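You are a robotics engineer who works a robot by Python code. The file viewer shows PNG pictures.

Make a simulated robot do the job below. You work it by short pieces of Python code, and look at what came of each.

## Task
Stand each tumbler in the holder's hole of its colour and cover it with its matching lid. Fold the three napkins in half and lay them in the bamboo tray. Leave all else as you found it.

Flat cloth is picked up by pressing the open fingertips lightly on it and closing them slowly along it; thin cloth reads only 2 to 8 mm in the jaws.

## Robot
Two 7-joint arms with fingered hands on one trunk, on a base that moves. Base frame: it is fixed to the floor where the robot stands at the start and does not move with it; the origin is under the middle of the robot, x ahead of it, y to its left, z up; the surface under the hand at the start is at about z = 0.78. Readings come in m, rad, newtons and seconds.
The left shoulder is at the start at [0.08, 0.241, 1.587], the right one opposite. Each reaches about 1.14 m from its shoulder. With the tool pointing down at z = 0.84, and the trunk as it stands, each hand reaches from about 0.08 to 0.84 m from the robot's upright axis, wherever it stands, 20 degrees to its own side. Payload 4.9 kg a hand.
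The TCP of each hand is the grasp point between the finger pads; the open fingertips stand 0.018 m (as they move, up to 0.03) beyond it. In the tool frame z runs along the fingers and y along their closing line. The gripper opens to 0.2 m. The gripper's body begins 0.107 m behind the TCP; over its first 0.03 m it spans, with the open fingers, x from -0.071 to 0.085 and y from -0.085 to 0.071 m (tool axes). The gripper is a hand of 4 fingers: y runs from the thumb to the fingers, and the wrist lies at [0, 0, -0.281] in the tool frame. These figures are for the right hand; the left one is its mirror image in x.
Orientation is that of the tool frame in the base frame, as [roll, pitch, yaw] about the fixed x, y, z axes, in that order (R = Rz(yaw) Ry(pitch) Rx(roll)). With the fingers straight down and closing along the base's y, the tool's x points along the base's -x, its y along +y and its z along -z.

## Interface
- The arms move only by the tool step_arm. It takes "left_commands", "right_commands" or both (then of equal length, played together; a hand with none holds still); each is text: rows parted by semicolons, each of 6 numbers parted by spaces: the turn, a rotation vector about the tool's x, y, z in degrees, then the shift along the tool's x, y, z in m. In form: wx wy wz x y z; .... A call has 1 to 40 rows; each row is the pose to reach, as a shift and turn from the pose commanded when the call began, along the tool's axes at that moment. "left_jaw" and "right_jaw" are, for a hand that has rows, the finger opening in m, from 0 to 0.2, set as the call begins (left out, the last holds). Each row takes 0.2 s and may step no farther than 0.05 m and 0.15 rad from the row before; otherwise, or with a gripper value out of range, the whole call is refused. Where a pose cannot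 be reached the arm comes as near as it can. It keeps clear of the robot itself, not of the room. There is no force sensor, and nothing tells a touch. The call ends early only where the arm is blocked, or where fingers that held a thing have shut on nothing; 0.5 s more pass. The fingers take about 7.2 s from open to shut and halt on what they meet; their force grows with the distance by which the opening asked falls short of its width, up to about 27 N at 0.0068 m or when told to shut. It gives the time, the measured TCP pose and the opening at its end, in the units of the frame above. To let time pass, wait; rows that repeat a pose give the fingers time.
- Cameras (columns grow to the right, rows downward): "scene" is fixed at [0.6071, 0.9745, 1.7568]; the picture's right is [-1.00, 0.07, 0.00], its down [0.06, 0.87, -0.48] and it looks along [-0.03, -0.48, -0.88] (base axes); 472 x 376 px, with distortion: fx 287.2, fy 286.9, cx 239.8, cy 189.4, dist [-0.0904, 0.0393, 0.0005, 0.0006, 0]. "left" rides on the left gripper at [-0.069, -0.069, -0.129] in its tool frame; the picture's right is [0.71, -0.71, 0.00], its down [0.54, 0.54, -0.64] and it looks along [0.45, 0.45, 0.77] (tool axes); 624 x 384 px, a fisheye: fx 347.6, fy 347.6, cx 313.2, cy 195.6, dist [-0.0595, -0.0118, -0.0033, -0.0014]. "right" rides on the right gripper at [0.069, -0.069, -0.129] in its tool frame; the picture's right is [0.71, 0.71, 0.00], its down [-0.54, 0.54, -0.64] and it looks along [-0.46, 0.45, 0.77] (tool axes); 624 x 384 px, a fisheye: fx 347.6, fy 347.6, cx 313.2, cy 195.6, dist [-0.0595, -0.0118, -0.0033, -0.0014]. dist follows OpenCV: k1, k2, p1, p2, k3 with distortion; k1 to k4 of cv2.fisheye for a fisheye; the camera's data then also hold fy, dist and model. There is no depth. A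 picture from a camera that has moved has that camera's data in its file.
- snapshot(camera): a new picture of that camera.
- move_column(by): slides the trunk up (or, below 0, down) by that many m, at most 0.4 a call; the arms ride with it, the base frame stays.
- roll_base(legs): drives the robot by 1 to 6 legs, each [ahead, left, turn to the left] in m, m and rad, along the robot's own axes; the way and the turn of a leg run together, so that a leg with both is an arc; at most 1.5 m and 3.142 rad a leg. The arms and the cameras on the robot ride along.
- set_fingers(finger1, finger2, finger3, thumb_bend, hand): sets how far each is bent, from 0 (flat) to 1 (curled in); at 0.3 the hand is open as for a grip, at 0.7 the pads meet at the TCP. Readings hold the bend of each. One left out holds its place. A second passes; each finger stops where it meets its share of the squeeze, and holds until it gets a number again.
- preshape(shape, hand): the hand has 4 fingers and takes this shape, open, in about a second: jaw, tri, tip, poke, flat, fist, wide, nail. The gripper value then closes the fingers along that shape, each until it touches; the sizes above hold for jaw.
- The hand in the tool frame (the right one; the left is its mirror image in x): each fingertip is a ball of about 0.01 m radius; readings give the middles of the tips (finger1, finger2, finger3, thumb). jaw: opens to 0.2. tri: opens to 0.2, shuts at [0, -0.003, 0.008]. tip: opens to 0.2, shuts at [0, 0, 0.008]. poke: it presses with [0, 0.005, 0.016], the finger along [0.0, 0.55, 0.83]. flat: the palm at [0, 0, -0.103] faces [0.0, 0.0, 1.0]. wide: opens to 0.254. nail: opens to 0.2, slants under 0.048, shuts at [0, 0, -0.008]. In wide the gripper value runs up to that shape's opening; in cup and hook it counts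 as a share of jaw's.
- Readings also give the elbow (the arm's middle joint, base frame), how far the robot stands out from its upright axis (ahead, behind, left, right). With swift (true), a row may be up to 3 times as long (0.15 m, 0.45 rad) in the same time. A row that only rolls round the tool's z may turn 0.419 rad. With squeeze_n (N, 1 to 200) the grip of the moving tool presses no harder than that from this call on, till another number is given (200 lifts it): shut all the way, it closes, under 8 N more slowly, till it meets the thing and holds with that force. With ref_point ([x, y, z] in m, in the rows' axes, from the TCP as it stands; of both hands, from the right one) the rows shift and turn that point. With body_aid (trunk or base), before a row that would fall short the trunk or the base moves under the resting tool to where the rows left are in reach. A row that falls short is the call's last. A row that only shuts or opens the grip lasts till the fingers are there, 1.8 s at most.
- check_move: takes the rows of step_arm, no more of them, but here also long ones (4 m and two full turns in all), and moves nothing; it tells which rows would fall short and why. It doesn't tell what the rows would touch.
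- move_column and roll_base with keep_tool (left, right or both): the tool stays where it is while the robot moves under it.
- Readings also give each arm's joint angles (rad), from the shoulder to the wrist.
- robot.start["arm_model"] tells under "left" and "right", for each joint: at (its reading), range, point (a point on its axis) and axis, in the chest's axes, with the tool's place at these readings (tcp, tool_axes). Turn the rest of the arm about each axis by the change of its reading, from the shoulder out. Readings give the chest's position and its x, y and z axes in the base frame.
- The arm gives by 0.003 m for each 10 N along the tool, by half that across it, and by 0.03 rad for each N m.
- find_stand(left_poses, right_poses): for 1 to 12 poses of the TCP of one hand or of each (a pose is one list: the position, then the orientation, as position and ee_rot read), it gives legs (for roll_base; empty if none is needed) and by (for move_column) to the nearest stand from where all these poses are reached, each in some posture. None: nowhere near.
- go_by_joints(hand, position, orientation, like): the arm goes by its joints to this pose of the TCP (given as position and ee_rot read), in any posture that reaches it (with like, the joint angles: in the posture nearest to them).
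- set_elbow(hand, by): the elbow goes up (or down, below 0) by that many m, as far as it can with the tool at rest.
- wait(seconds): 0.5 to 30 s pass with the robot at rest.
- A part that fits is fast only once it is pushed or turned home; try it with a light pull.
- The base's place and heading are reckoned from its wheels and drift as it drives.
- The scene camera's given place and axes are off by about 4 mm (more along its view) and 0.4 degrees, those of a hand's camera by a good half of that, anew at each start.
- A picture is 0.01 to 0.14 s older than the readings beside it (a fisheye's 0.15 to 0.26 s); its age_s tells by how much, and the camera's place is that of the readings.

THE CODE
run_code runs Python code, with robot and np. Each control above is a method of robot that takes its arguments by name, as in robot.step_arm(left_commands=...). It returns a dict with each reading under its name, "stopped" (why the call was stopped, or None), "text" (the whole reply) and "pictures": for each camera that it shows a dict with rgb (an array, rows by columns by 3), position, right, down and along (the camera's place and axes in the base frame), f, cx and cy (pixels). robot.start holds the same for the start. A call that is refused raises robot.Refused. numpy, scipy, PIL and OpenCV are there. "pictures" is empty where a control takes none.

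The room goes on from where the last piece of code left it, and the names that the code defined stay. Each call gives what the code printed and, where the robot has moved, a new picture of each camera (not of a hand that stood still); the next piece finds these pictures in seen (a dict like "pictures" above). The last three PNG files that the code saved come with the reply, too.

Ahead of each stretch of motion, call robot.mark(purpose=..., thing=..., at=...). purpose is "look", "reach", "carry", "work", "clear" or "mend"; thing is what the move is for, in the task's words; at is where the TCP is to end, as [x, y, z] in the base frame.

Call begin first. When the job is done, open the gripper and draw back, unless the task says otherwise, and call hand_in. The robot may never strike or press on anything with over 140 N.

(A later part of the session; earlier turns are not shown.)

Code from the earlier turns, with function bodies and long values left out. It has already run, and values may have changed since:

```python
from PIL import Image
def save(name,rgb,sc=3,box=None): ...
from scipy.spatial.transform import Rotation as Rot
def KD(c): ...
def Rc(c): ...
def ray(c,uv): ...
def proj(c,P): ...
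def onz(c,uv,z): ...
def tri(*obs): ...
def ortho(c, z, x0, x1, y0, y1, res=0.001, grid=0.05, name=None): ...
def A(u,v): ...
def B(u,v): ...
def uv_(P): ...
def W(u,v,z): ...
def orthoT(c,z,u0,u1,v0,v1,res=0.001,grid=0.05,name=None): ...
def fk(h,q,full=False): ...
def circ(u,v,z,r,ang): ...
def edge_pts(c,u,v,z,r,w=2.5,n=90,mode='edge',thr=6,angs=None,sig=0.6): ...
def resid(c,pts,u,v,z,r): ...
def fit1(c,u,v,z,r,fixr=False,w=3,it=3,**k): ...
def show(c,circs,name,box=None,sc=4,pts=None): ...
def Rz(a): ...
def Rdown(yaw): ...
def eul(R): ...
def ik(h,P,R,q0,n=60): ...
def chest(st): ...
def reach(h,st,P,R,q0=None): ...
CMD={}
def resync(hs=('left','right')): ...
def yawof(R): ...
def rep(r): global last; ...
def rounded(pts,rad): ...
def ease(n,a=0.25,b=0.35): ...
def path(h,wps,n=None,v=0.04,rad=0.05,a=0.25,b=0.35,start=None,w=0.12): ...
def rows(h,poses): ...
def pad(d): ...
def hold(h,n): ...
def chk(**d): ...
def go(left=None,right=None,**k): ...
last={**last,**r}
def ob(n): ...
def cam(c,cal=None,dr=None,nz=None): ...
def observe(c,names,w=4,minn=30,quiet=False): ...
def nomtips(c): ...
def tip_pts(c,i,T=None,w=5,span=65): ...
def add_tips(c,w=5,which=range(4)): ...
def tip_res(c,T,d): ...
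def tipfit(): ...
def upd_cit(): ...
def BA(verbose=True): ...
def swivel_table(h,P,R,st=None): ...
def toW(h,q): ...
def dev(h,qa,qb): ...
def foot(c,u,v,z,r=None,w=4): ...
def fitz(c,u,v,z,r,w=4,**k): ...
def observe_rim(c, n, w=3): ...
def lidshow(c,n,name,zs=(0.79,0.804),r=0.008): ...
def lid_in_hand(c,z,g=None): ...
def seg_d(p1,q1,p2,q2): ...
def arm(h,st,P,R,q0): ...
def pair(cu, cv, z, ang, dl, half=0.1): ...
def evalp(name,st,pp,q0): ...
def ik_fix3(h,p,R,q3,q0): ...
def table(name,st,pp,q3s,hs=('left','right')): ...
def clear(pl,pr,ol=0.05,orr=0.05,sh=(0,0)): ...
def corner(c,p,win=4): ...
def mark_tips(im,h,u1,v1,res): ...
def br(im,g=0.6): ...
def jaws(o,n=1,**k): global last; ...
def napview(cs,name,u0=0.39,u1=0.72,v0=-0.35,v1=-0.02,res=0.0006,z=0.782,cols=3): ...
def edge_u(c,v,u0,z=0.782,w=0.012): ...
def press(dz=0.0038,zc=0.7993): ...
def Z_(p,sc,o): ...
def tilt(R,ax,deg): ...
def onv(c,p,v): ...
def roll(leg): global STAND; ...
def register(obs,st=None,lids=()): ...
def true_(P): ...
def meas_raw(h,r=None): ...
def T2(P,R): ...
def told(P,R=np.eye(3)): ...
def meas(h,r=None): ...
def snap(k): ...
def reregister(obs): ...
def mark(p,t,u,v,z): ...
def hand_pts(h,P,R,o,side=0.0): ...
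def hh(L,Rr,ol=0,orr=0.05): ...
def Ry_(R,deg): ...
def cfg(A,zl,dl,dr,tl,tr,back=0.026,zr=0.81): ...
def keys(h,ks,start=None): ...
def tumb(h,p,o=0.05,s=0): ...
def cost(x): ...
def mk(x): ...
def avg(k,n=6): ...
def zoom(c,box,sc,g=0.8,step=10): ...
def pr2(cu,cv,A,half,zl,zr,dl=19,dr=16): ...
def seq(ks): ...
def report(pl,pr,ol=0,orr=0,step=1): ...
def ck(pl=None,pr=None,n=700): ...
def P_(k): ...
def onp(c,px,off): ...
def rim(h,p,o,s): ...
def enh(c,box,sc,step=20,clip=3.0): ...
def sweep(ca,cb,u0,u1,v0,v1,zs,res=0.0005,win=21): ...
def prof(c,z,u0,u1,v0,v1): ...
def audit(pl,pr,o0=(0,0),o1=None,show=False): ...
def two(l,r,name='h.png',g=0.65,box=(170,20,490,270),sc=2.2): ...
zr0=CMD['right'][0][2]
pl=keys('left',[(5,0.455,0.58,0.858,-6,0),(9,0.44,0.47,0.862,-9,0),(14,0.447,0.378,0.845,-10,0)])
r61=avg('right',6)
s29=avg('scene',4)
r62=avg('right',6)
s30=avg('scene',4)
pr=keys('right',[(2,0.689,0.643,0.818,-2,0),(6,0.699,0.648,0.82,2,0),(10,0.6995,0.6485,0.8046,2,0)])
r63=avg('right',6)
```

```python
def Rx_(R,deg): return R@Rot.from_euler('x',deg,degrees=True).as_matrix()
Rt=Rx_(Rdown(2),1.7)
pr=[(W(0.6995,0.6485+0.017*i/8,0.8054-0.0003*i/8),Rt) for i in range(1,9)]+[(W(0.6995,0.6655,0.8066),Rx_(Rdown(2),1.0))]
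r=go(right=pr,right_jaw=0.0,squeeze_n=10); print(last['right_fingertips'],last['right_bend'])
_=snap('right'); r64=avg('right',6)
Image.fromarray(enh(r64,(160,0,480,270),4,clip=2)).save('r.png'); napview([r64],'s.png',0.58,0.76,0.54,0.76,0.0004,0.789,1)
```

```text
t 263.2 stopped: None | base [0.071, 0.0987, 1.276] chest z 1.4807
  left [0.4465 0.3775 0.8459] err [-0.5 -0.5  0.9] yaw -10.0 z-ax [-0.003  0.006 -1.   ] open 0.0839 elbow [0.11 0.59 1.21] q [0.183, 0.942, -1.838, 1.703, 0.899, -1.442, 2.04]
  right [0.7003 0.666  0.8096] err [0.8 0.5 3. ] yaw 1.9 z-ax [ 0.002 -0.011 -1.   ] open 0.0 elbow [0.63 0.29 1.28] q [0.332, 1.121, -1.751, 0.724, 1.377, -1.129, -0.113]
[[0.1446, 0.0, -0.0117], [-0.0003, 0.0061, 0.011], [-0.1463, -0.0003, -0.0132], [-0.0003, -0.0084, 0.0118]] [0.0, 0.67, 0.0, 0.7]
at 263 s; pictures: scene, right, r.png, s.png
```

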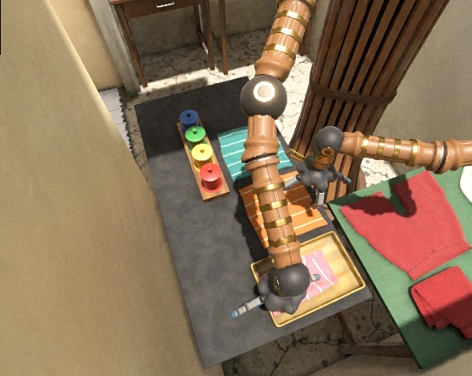

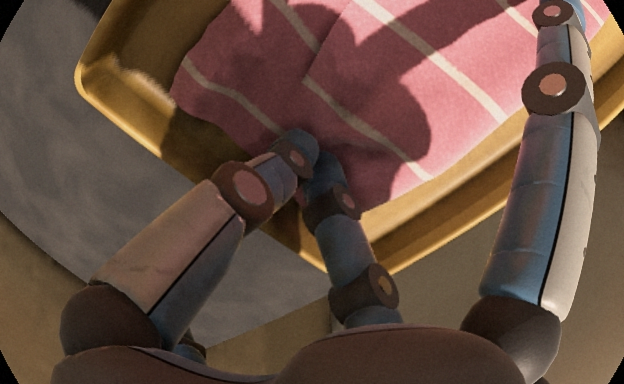

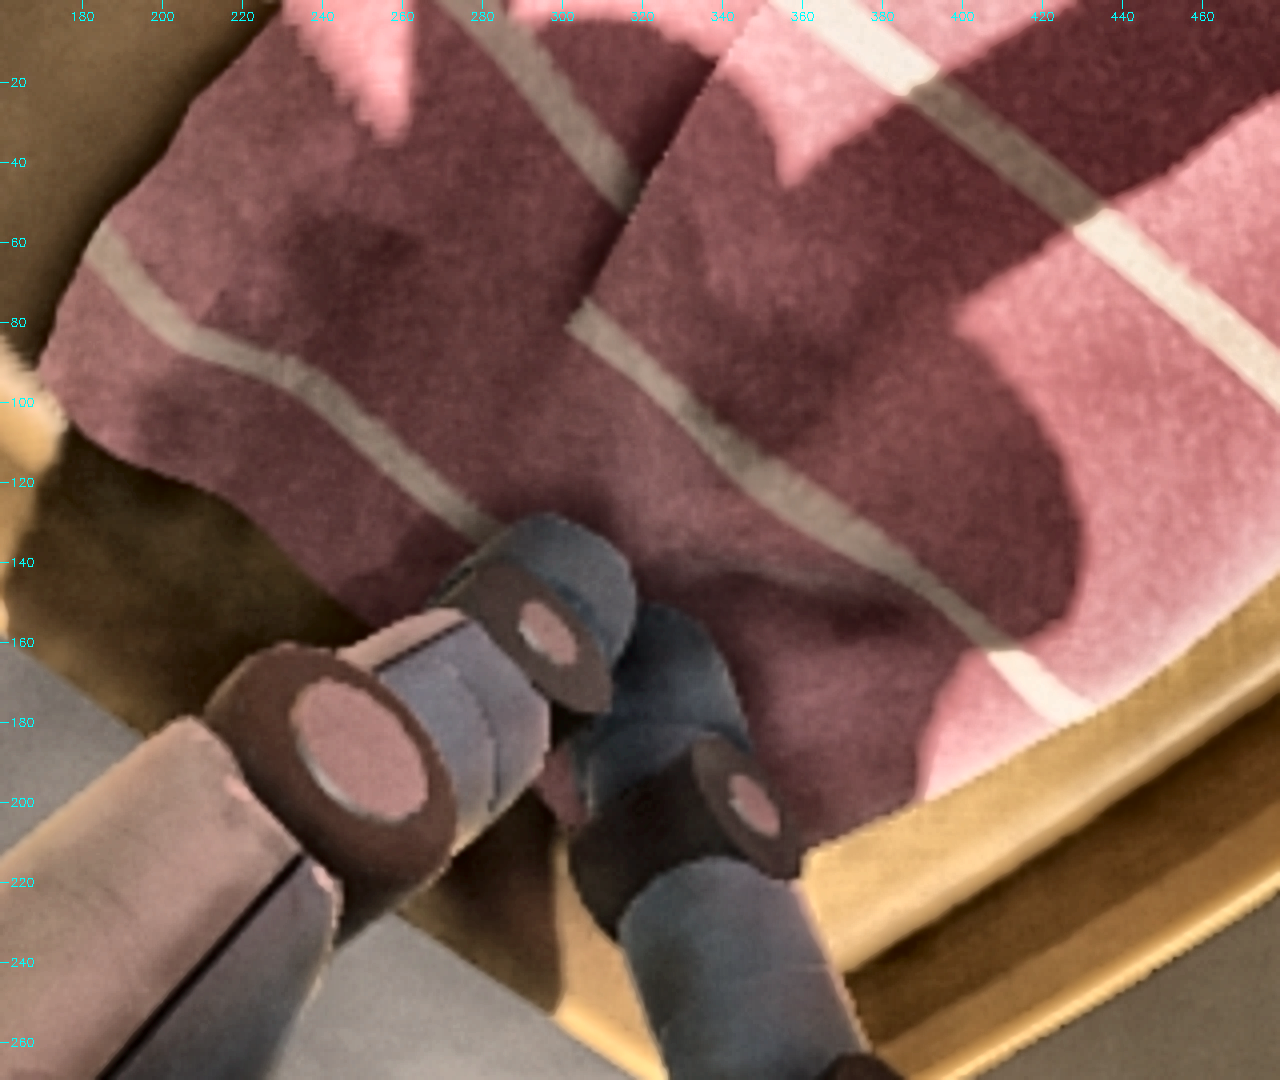

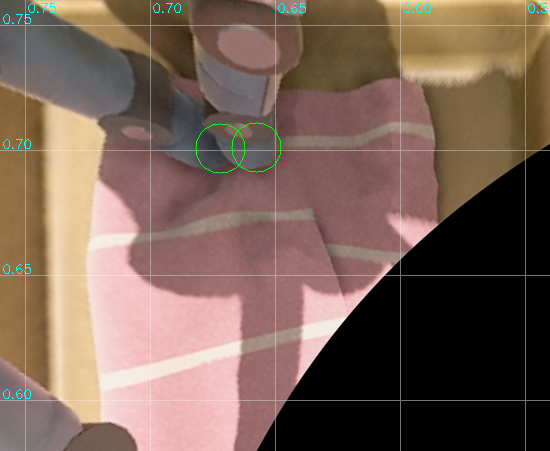

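```python
pr=keys('right',[(3,0.699,0.661,0.817,1,0),(8,0.694,0.63,0.821,-1,0)])
assert audit(None,pr,(0.085,0.0)).min()>0.006
r=go(right=pr); print(last['right_fingertips'],last['right_bend'])
_=snap('right'); r65=avg('right',6); s31=avg('scene',4)
Image.fromarray(enh(r65,(160,0,480,270),4,clip=2)).save('r.png'); napview([r65,s31],'s.png',0.41,0.76,0.52,0.76,0.0005,0.789,2)
```

```text
min hands 0.164(8) rimL 0.101(1) rimR 0.025(1) tumblers 0.176(1) | spacing 0.354..0.384
t 265.6 stopped: None | base [0.071, 0.0987, 1.276] chest z 1.4808
  left [0.4465 0.3779 0.8458] err [-0.5 -0.1  0.8] yaw -10.0 z-ax [-0.003  0.004 -1.   ] open 0.0839 elbow [0.11 0.59 1.21] q [0.183, 0.942, -1.838, 1.705, 0.899, -1.442, 2.04]
  right [0.694  0.6299 0.8228] err [-0.  -0.1  1.8] yaw -0.8 z-ax [ 0.004  0.006 -1.   ] open 0.0 elbow [0.68 0.24 1.29] q [0.497, 1.15, -1.831, 1.009, 1.319, -1.133, 0.079]
[[0.141, -0.0001, -0.0088], [-0.0005, 0.0081, 0.0107], [-0.1406, -0.0002, -0.0084], [0.0, -0.0069, 0.0091]] [0.0, 0.7, 0.0, 0.7]
at 266 s; pictures: scene, right, r.png, s.png
```

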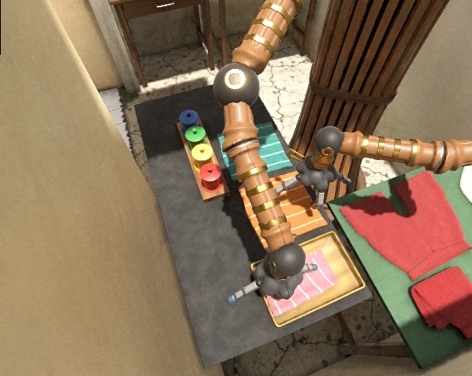

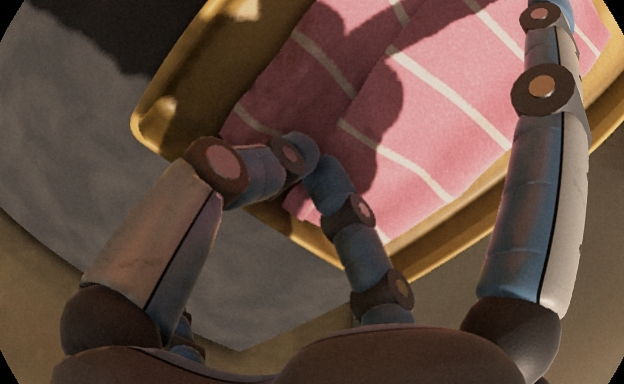

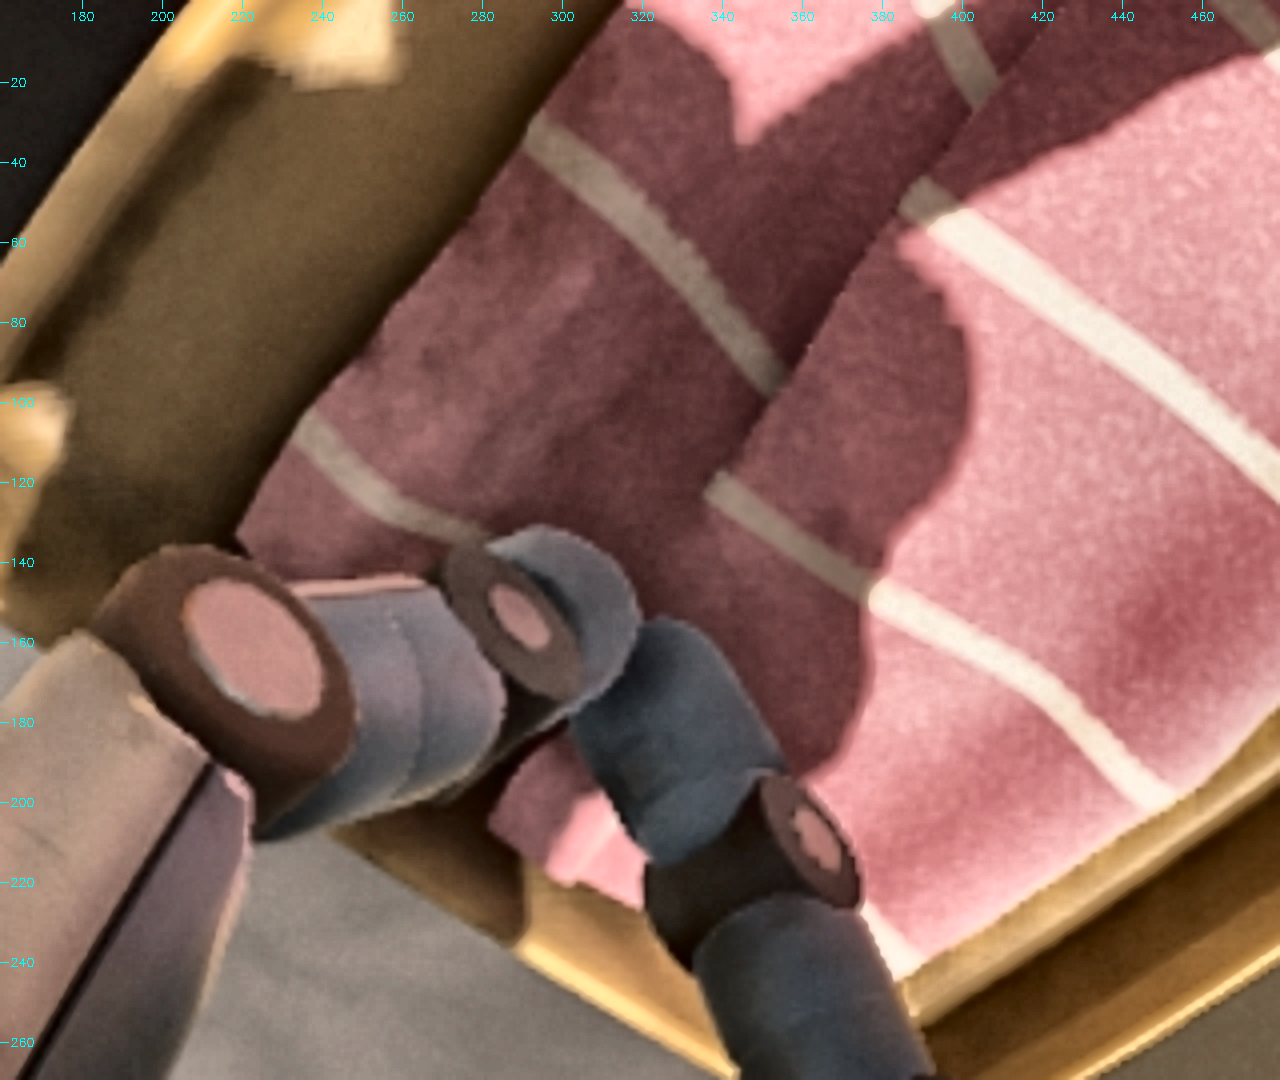

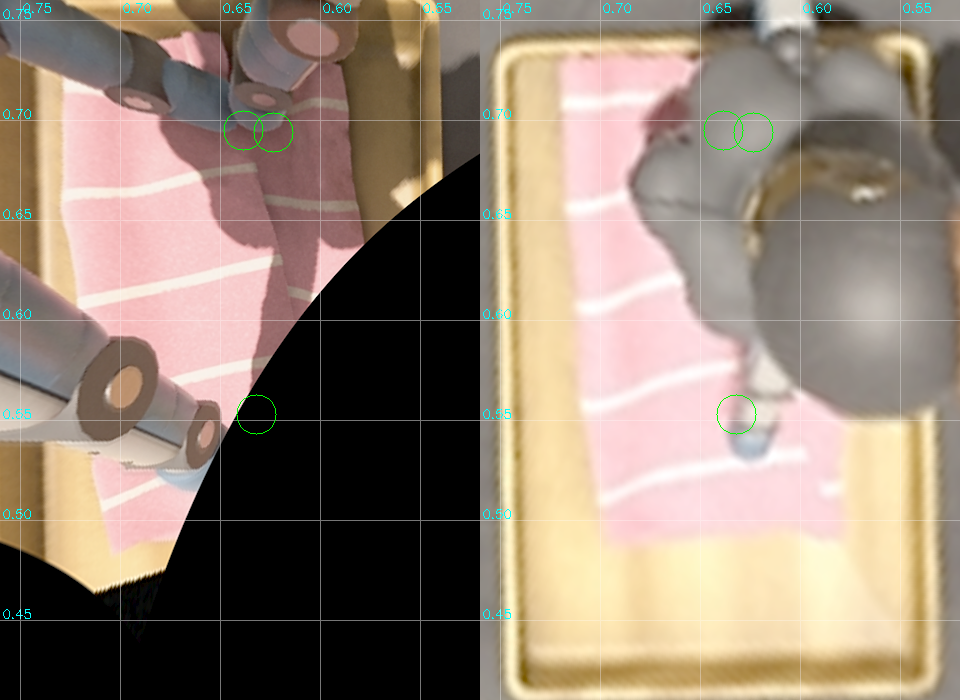

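```python
def rolled(poses,a0,a1):
    n=len(poses); return [(P,Rx_(R,a0+(a1-a0)*min(1,(i+1)/max(1,n-1)))) for i,(P,R) in enumerate(poses)]
pl=rolled(keys('left',[(5,0.465,0.48,0.868,-7,0),(10,0.515,0.61,0.86,-3,0),(13,0.532,0.629,0.835,-2,0),(18,0.532,0.6295,0.8058,-2,0)]),0,0.9)
pr=rolled(keys('right',[(3,0.70,0.64,0.83,-1,0),(10,0.712,0.668,0.83,-1,0),(13,0.712,0.668,0.826,-1,0),(18,0.712,0.668,0.8053,-1,0)]),0,1.6)
audit(pl,pr,(0.084,0.0),(0.065,0.05),True); ck(pl,pr)
Image.fromarray(enh(avg('scene',10),(245,235,365,335),11,10,clip=2)).save('s.png')
```

```text
[[ 0.163  0.1    0.029  0.18   0.35 ]
 [ 0.157  0.089  0.028  0.192  0.34 ]
 [ 0.143  0.072  0.026  0.209  0.326]
 [ 0.119  0.053  0.024  0.229  0.31 ]
 [ 0.098  0.041  0.022  0.249  0.296]
 [ 0.076  0.037  0.019  0.27   0.279]
 [ 0.049  0.044  0.017  0.291  0.259]
 [ 0.024  0.037  0.016  0.307  0.238]
 [ 0.006  0.033  0.015  0.322  0.22 ]
 [-0.002  0.033  0.014  0.331  0.208]
 [-0.001  0.033  0.014  0.334  0.197]
 [ 0.003  0.031  0.013  0.336  0.188]
 [ 0.007  0.028  0.013  0.336  0.184]
 [ 0.009  0.025  0.012  0.335  0.184]
 [ 0.01   0.021  0.012  0.335  0.184]
 [ 0.01   0.018  0.012  0.334  0.184]
 [ 0.01   0.016  0.012  0.334  0.184]
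 [ 0.01   0.015  0.012  0.334  0.184]]
min hands -0.002(10) rimL 0.015(18) rimR 0.012(18) tumblers 0.180(1) | spacing 0.184..0.350
check: every row is in reach
at 266 s; pictures: scene, s.png
```

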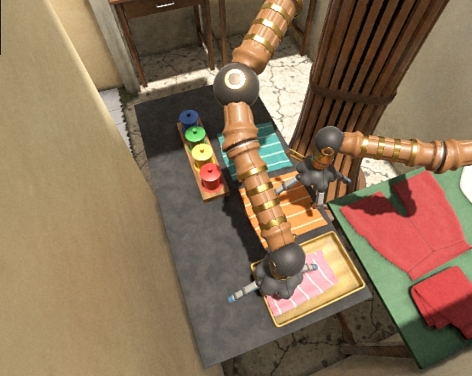

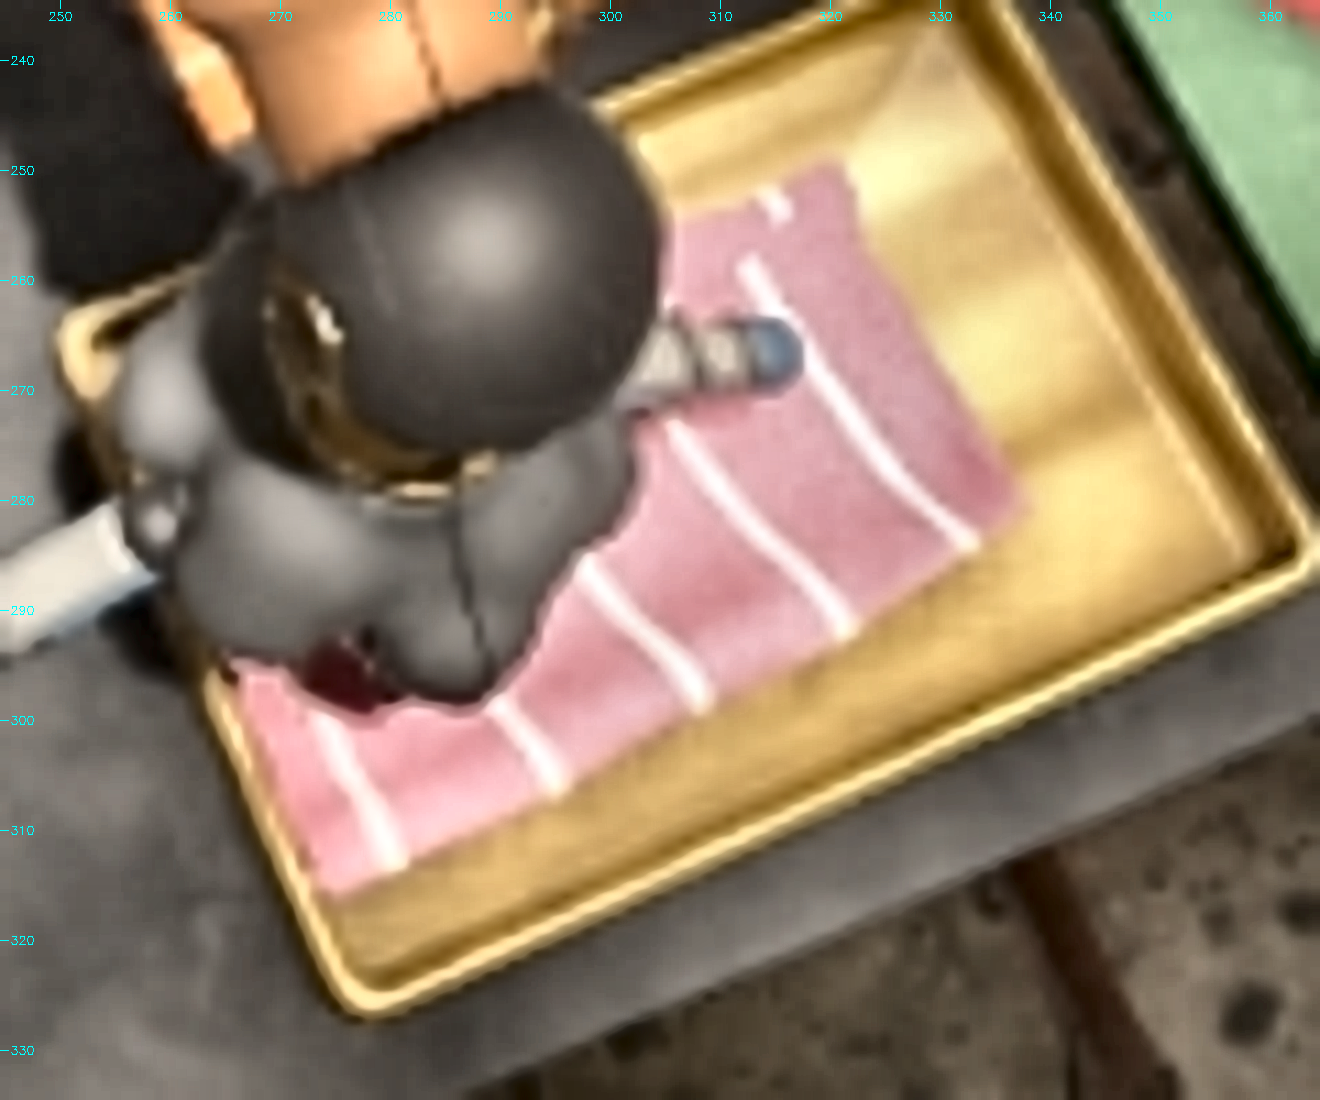

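```python
pl=keys('left',[(4,0.445,0.47,0.862,-7,0),(9,0.47,0.61,0.85,-3,0),(14,0.529,0.631,0.828,-2,0)])
pr=keys('right',[(3,0.70,0.64,0.83,-1,0),(10,0.712,0.668,0.828,-1,0)])
assert audit(pl,pr,(0.084,0.0),(0.065,0.05)).min()>0.007
mark('mend','pink napkin top corners',0.712,0.668,0.807)
r=go(left=pl,right=pr,left_jaw=0.065,right_jaw=0.05)
_=snap('right'); r66=avg('right',6); l59=avg('left',6)
napview([l59,r66],'s.png',0.46,0.76,0.54,0.76,0.0004,0.789,2)
Image.fromarray(np.hstack([enh(l59,(130,0,430,270),2,clip=2),enh(r66,(180,0,480,270),2,clip=2)])).resize((1500,675)).save('h.png')
```

```text
min hands 0.013(14) rimL 0.023(8) rimR 0.014(10) tumblers 0.183(1) | spacing 0.187..0.349
t 269.3 stopped: None | base [0.071, 0.0987, 1.276] chest z 1.4809
  left [0.5286 0.6306 0.8285] err [-0.4 -0.4  0.5] yaw -1.9 z-ax [-0.    -0.002 -1.   ] open 0.0647 elbow [0.15 0.6  1.25] q [0.113, 1.045, -1.649, 1.073, 1.124, -1.264, 1.578]
  right [0.712  0.6682 0.8301] err [0.  0.2 2.1] yaw -0.8 z-ax [ 0.004  0.006 -1.   ] open 0.0506 elbow [0.65 0.28 1.29] q [0.374, 1.154, -1.765, 0.785, 1.384, -1.138, -0.051]
at 269 s; pictures: scene, right, left, s.png, h.png
```

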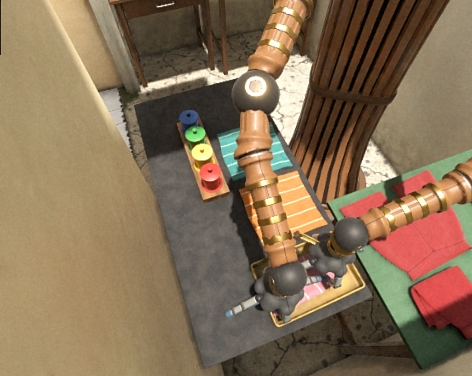

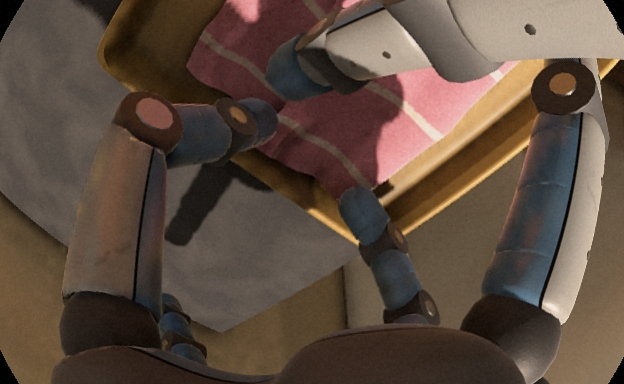

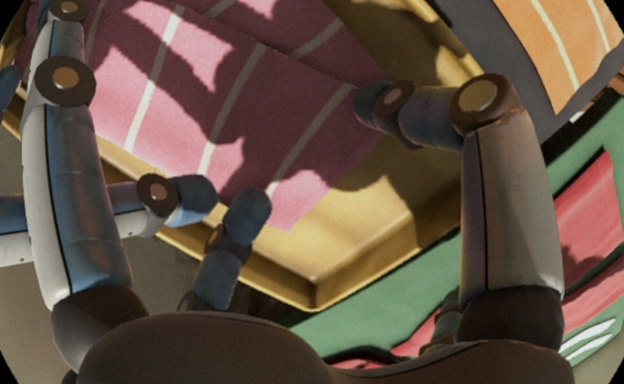

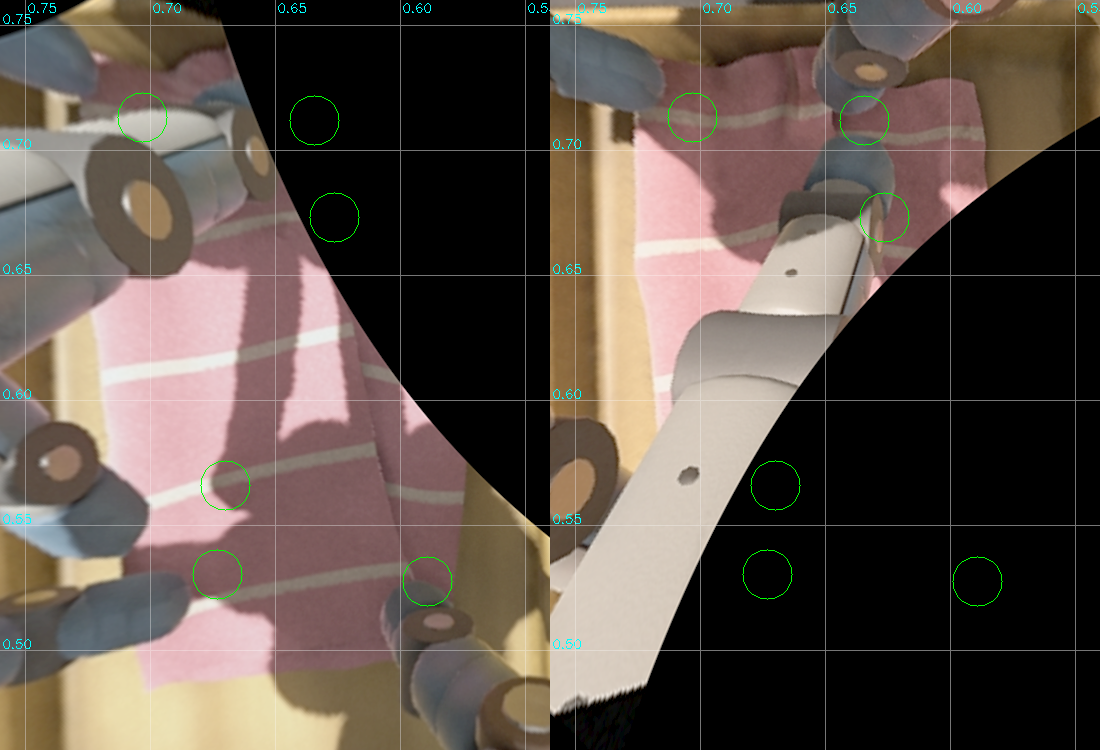

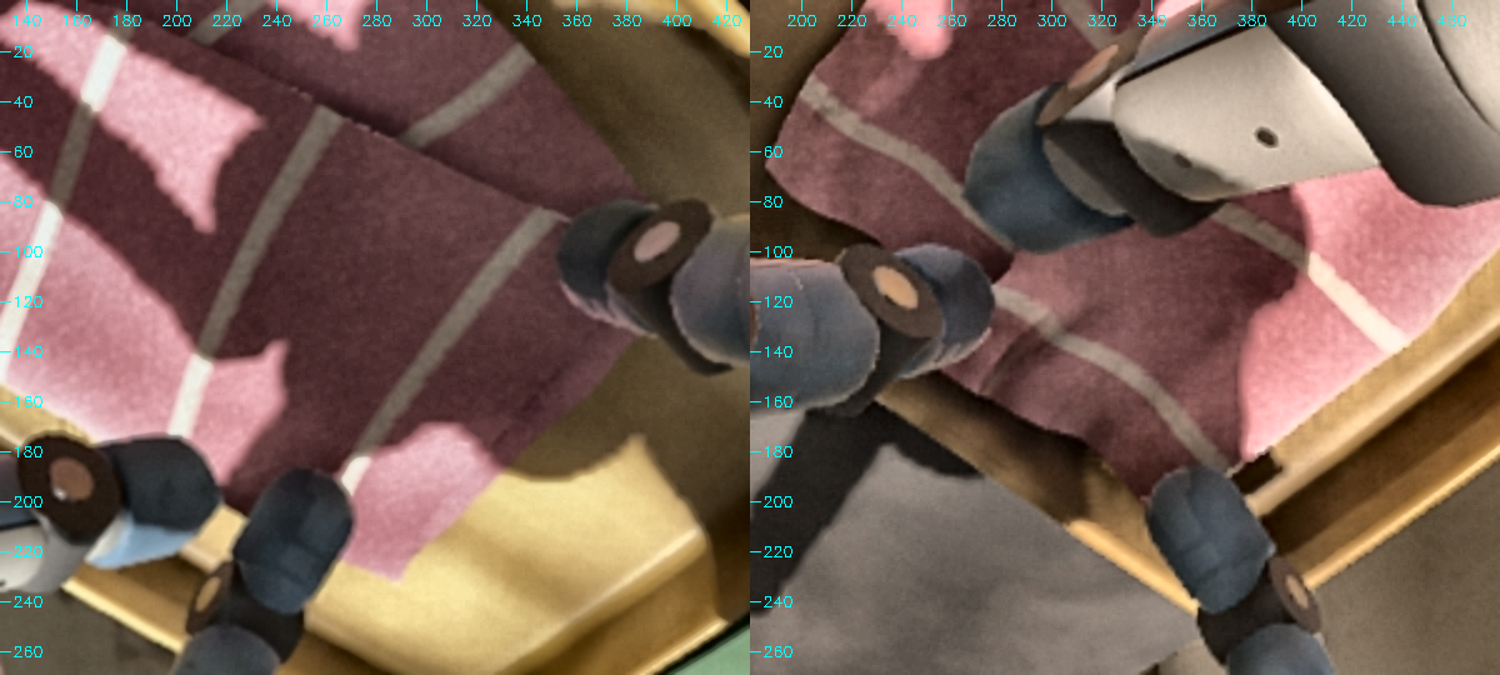

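```python
pl=rolled(keys('left',[(5,0.533,0.6305,0.8059,-2,0)]),0,0.7)
pr=rolled(keys('right',[(5,0.712,0.669,0.8052,-1,0)]),0,1.5)
assert audit(pl,pr,(0.065,0.05)).min()>0.007
r=go(left=pl,right=pr); print(last['left_fingertips'],last['right_fingertips'])
def tipz(h):
    P,R=meas(h); o=last[h+'_opening']/2+0.01; return np.round([(P+R@np.array([0,s*o,0]))[2] for s in(1,-1)],4)
print('level finger/thumb',tipz('left'),tipz('right'))
```

```text
min hands 0.009(5) rimL 0.015(5) rimR 0.012(5) tumblers 0.334(5) | spacing 0.183..0.186
t 271.0 stopped: None | base [0.071, 0.0987, 1.276] chest z 1.4809
  left [0.5325 0.63   0.8066] err [-0.5 -0.5  0.7] yaw -1.9 z-ax [ 0.002 -0.014 -1.   ] open 0.0647 elbow [0.16 0.59 1.24] q [0.077, 1.019, -1.63, 0.991, 1.129, -1.23, 1.532]
  right [0.7124 0.6697 0.8074] err [0.4 0.7 2.2] yaw -0.8 z-ax [ 0.003 -0.021 -1.   ] open 0.0502 elbow [0.62 0.3  1.28] q [0.29, 1.119, -1.733, 0.627, 1.405, -1.133, -0.131]
[[-0.1445, 0.0005, -0.0118], [-0.0001, 0.0424, 0.0081], [0.1461, 0.0, -0.0133], [-0.0002, -0.0418, 0.008]] [[0.146, -0.0003, -0.0132], [-0.0006, 0.0348, 0.008], [-0.1455, -0.0001, -0.0124], [-0.0001, -0.034, 0.0081]]
level finger/thumb [0.806  0.8072] [0.8067 0.8081]
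at 271 s; pictures: scene, right, left
```

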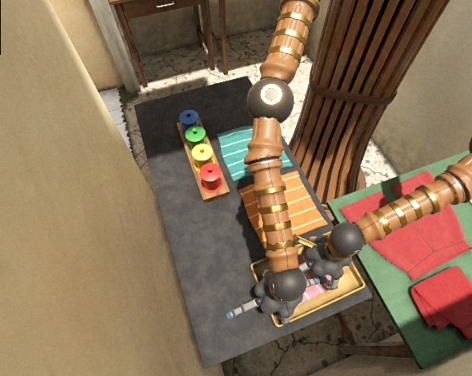

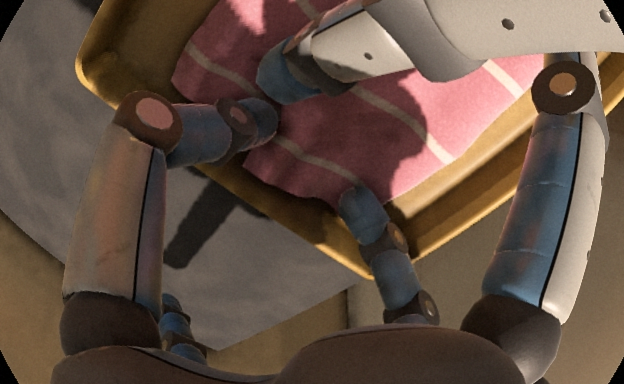

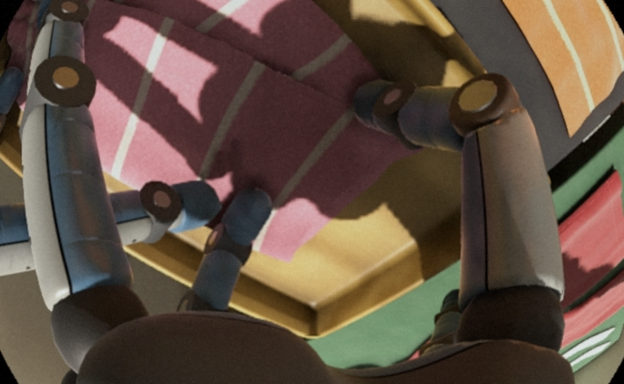

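```python
def slide(h,du,dv,dz,n):
    P,R=CMD[h]; return [(P+W(du,dv,dz)*(i+1)/n,R) for i in range(n)]
r=go(left=slide('left',0,0.009,-0.0004,9),right=slide('right',0,0.004,-0.0005,9),left_jaw=0.018,right_jaw=0.016,squeeze_n=6)
print(last['left_fingertips'],last['left_bend'],last['right_fingertips'],last['right_bend'])
_=snap('right'); r67=avg('right',4); l60=avg('left',4)
napview([l60,r67],'s.png',0.46,0.76,0.54,0.76,0.0004,0.789,2)
Image.fromarray(np.hstack([enh(l60,(170,30,420,250),3,clip=2),enh(r67,(200,30,450,250),3,clip=2)])).save('h.png')
```

```text
t 274.1 stopped: None | base [0.071, 0.0987, 1.276] chest z 1.4809
  left [0.5327 0.6388 0.8061] err [-0.3 -0.7  0.6] yaw -1.9 z-ax [ 0.002 -0.014 -1.   ] open 0.0123 elbow [0.16 0.59 1.25] q [0.073, 1.019, -1.62, 0.965, 1.136, -1.225, 1.508]
  right [0.712  0.6739 0.8063] err [0.  0.9 1.6] yaw -0.8 z-ax [ 0.003 -0.021 -1.   ] open 0.0143 elbow [0.61 0.31 1.28] q [0.264, 1.117, -1.721, 0.586, 1.414, -1.131, -0.15]
[[-0.1412, 0.0, -0.0081], [-0.0003, 0.0168, 0.0085], [0.1432, 0.0004, -0.0109], [0.0004, -0.0137, 0.0086]] [0.0, 0.67, 0.0, 0.68] [[0.1378, -0.0005, -0.0076], [-0.0003, 0.0153, 0.0067], [-0.1377, 0.0, -0.0082], [-0.0002, -0.0151, 0.0083]] [0.1, 0.68, 0.1, 0.67]
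at 274 s; pictures: scene, right, left, s.png, h.png
```

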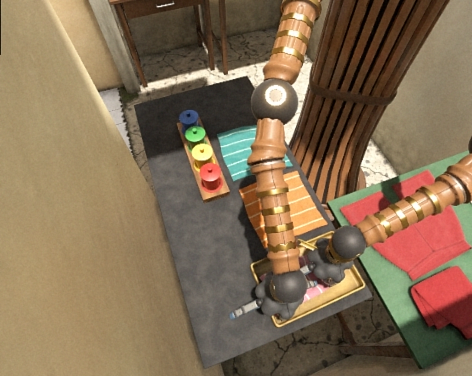

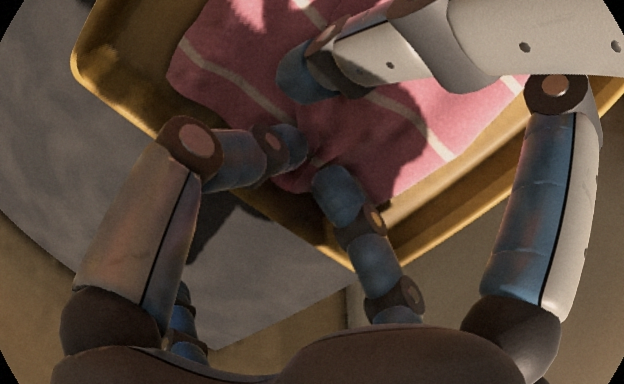

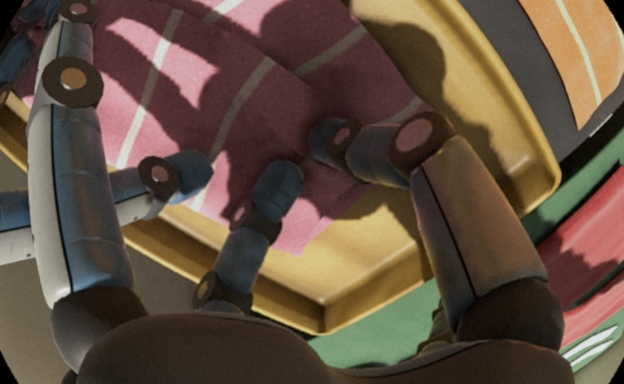

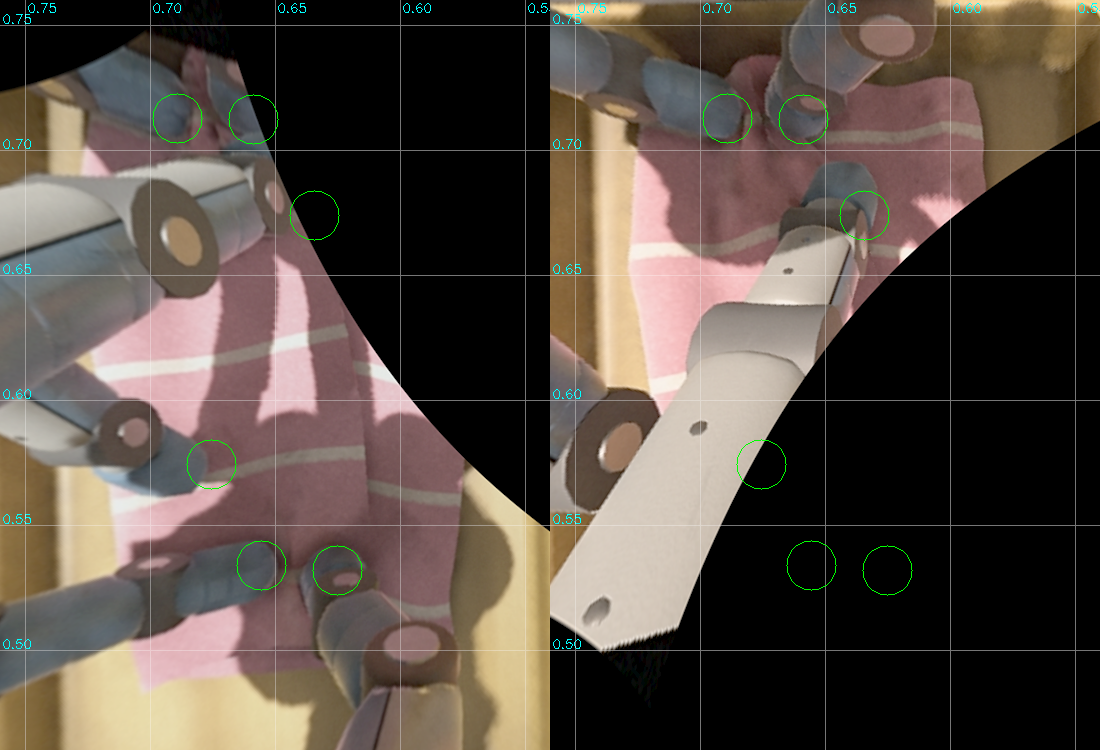

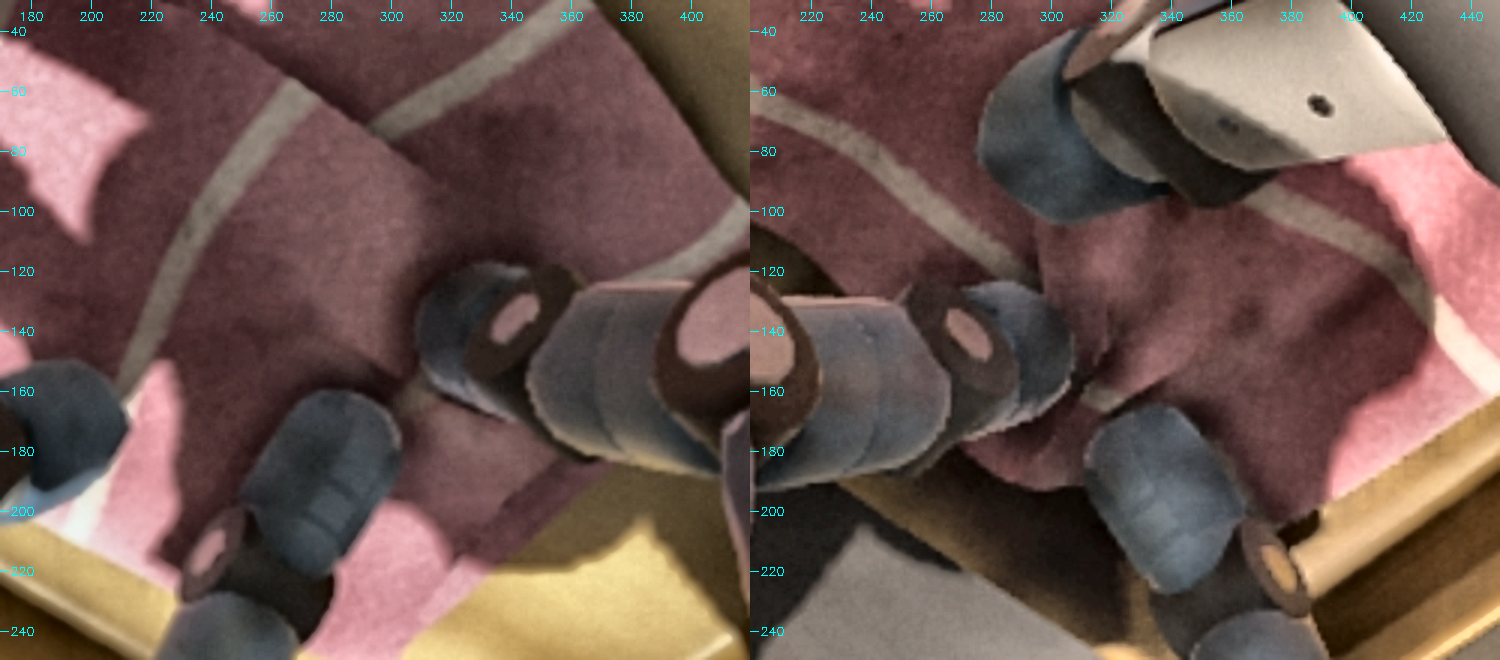

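```python
def level(h,dz,a,n,dv=0):
    P,R=CMD[h]; return [(P+W(0,dv*(i+1)/n,dz),Rx_(R,a)) for i in range(n)]
r=go(left=level('left',-0.0008,-0.6,3,0.002),right=level('right',-0.0008,-1.1,3,0.002),left_jaw=0.0,right_jaw=0.0,squeeze_n=6)
print(last['left_fingertips'],last['left_bend'],last['right_fingertips'],last['right_bend'])
_=snap('right'); r68=avg('right',4); l61=avg('left',4)
Image.fromarray(np.hstack([enh(l61,(170,30,420,250),3,clip=2),enh(r68,(200,30,450,250),3,clip=2)])).save('h.png')
```

```text
t 275.2 stopped: None | base [0.071, 0.0987, 1.276] chest z 1.4809
  left [0.5326 0.6413 0.8055] err [-0.4 -0.2  0.8] yaw -1.8 z-ax [-0.003 -0.003 -1.   ] open 0.0102 elbow [0.16 0.59 1.25] q [0.066, 1.023, -1.623, 0.958, 1.129, -1.229, 1.511]
  right [0.712  0.6758 0.8059] err [0.  0.8 2. ] yaw -0.8 z-ax [ 0.009 -0.007 -1.   ] open 0.0133 elbow [0.62 0.3  1.28] q [0.279, 1.115, -1.726, 0.614, 1.401, -1.117, -0.134]
[[-0.1288, -0.0001, -0.0002], [-0.0001, 0.0113, 0.005], [0.1239, -0.0006, 0.0022], [0.0002, -0.0087, 0.0062]] [0.16, 0.71, 0.21, 0.69] [[0.1236, 0.0003, 0.003], [0.0008, 0.0088, 0.0041], [-0.1266, 0.0001, 0.0027], [0.0006, -0.0113, 0.006]] [0.19, 0.71, 0.17, 0.68]
at 275 s; pictures: scene, h.png
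```

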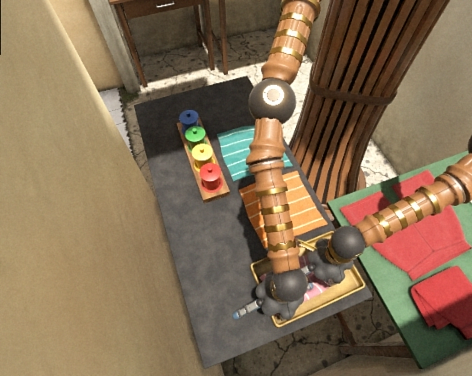

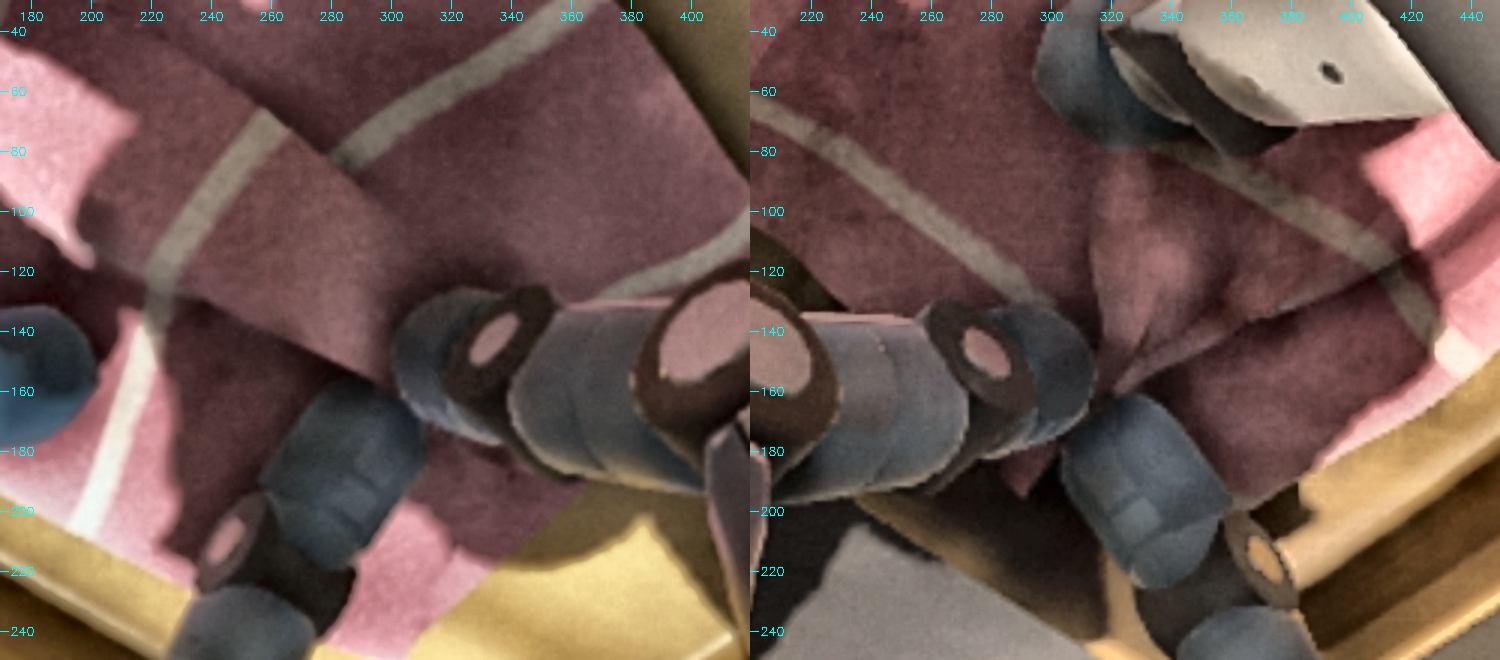

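```python
r=rep(robot.wait(seconds=1.5))
print(last['left_fingertips'],last['left_bend'],last['right_fingertips'],last['right_bend'])
_=snap('right'); r69=avg('right',4); l62=avg('left',4)
Image.fromarray(np.hstack([enh(l62,(170,30,420,250),3,clip=2),enh(r69,(200,30,450,250),3,clip=2)])).save('h.png')
```

```text
t 276.7 stopped: None | base [0.071, 0.0987, 1.276] chest z 1.4809
  left [0.5328 0.6412 0.8055] err [-0.2 -0.3  0.8] yaw -1.9 z-ax [-0.003 -0.003 -1.   ] open 0.0076 elbow [0.16 0.59 1.25] q [0.066, 1.023, -1.623, 0.958, 1.129, -1.229, 1.511]
  right [0.7123 0.6757 0.806 ] err [0.3 0.7 2.1] yaw -0.8 z-ax [ 0.009 -0.006 -1.   ] open 0.0133 elbow [0.62 0.3  1.28] q [0.279, 1.115, -1.726, 0.614, 1.401, -1.117, -0.134]
[[-0.1307, 0.0004, -0.0017], [0.0006, 0.011, 0.0056], [0.1332, -0.0001, -0.0034], [0.0001, -0.0092, 0.0062]] [0.16, 0.7, 0.14, 0.69] [[0.1241, -0.0003, 0.0032], [0.0008, 0.0088, 0.0041], [-0.1241, 0.0005, 0.0032], [0.0006, -0.0113, 0.006]] [0.19, 0.71, 0.19, 0.68]
at 277 s; pictures: scene, h.png
```

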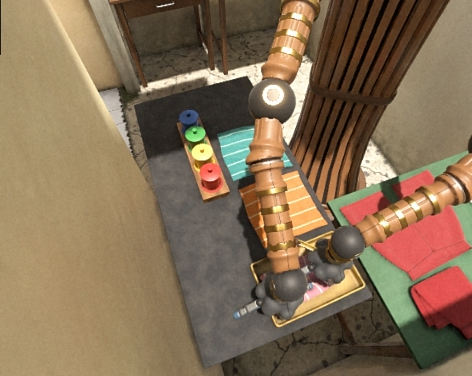

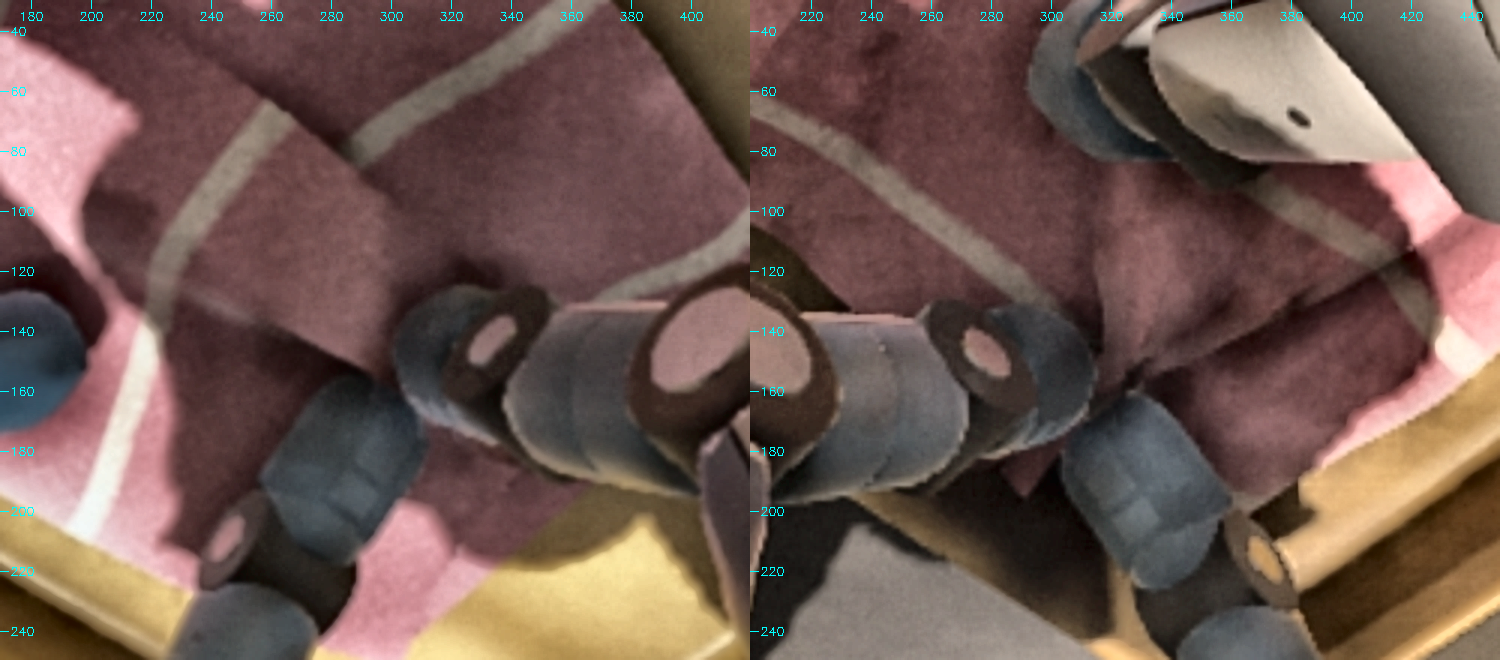

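```python
ul,vl,zl=uv_(CMD['left'][0]); ur,vr,zr=uv_(CMD['right'][0])
pl=keys('left',[(4,ul,vl,zl+0.007,-2,0),(10,ul-0.003,vl-0.004,zl+0.038,-2,0)]); pr=keys('right',[(4,ur,vr,zr+0.007,-1,0),(10,ur-0.003,vr-0.008,zr+0.038,-3,0)])
assert audit(pl,pr,(0.005,0.005)).min()>0.005
r=go(left=pl,right=pr)
print(last['left_fingertips'],last['left_bend'],last['right_fingertips'],last['right_bend'])
_=snap('right'); r70=avg('right',4); l63=avg('left',4)
Image.fromarray(np.hstack([enh(l63,(130,0,430,260),3,clip=2),enh(r70,(200,0,500,260),3,clip=2)])).resize((1500,650)).save('h.png')
```

```text
min hands 0.008(10) rimL 0.020(1) rimR 0.012(1) tumblers 0.343(1) | spacing 0.181..0.182
t 279.2 stopped: None | base [0.071, 0.0987, 1.276] chest z 1.481
  left [0.5296 0.6375 0.8436] err [-0.4 -0.   0.9] yaw -1.9 z-ax [-0.003 -0.003 -1.   ] open 0.0059 elbow [0.15 0.61 1.26] q [0.122, 1.063, -1.639, 1.086, 1.136, -1.286, 1.573]
  right [0.7088 0.6663 0.8444] err [-0.2 -0.7  2.5] yaw -2.9 z-ax [ 0.003  0.005 -1.   ] open 0.0133 elbow [0.66 0.27 1.3 ] q [0.403, 1.176, -1.782, 0.857, 1.382, -1.152, 0.028]
[[-0.1161, -0.0007, 0.0064], [0.0006, 0.011, 0.0056], [0.1164, -0.0004, 0.0056], [0.0001, -0.0092, 0.0062]] [0.26, 0.7, 0.26, 0.69] [[0.1241, -0.0003, 0.0032], [0.0008, 0.0088, 0.0041], [-0.1241, 0.0005, 0.0032], [0.0006, -0.0113, 0.006]] [0.19, 0.71, 0.19, 0.68]
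at 279 s; pictures: scene, right, left, h.png
```

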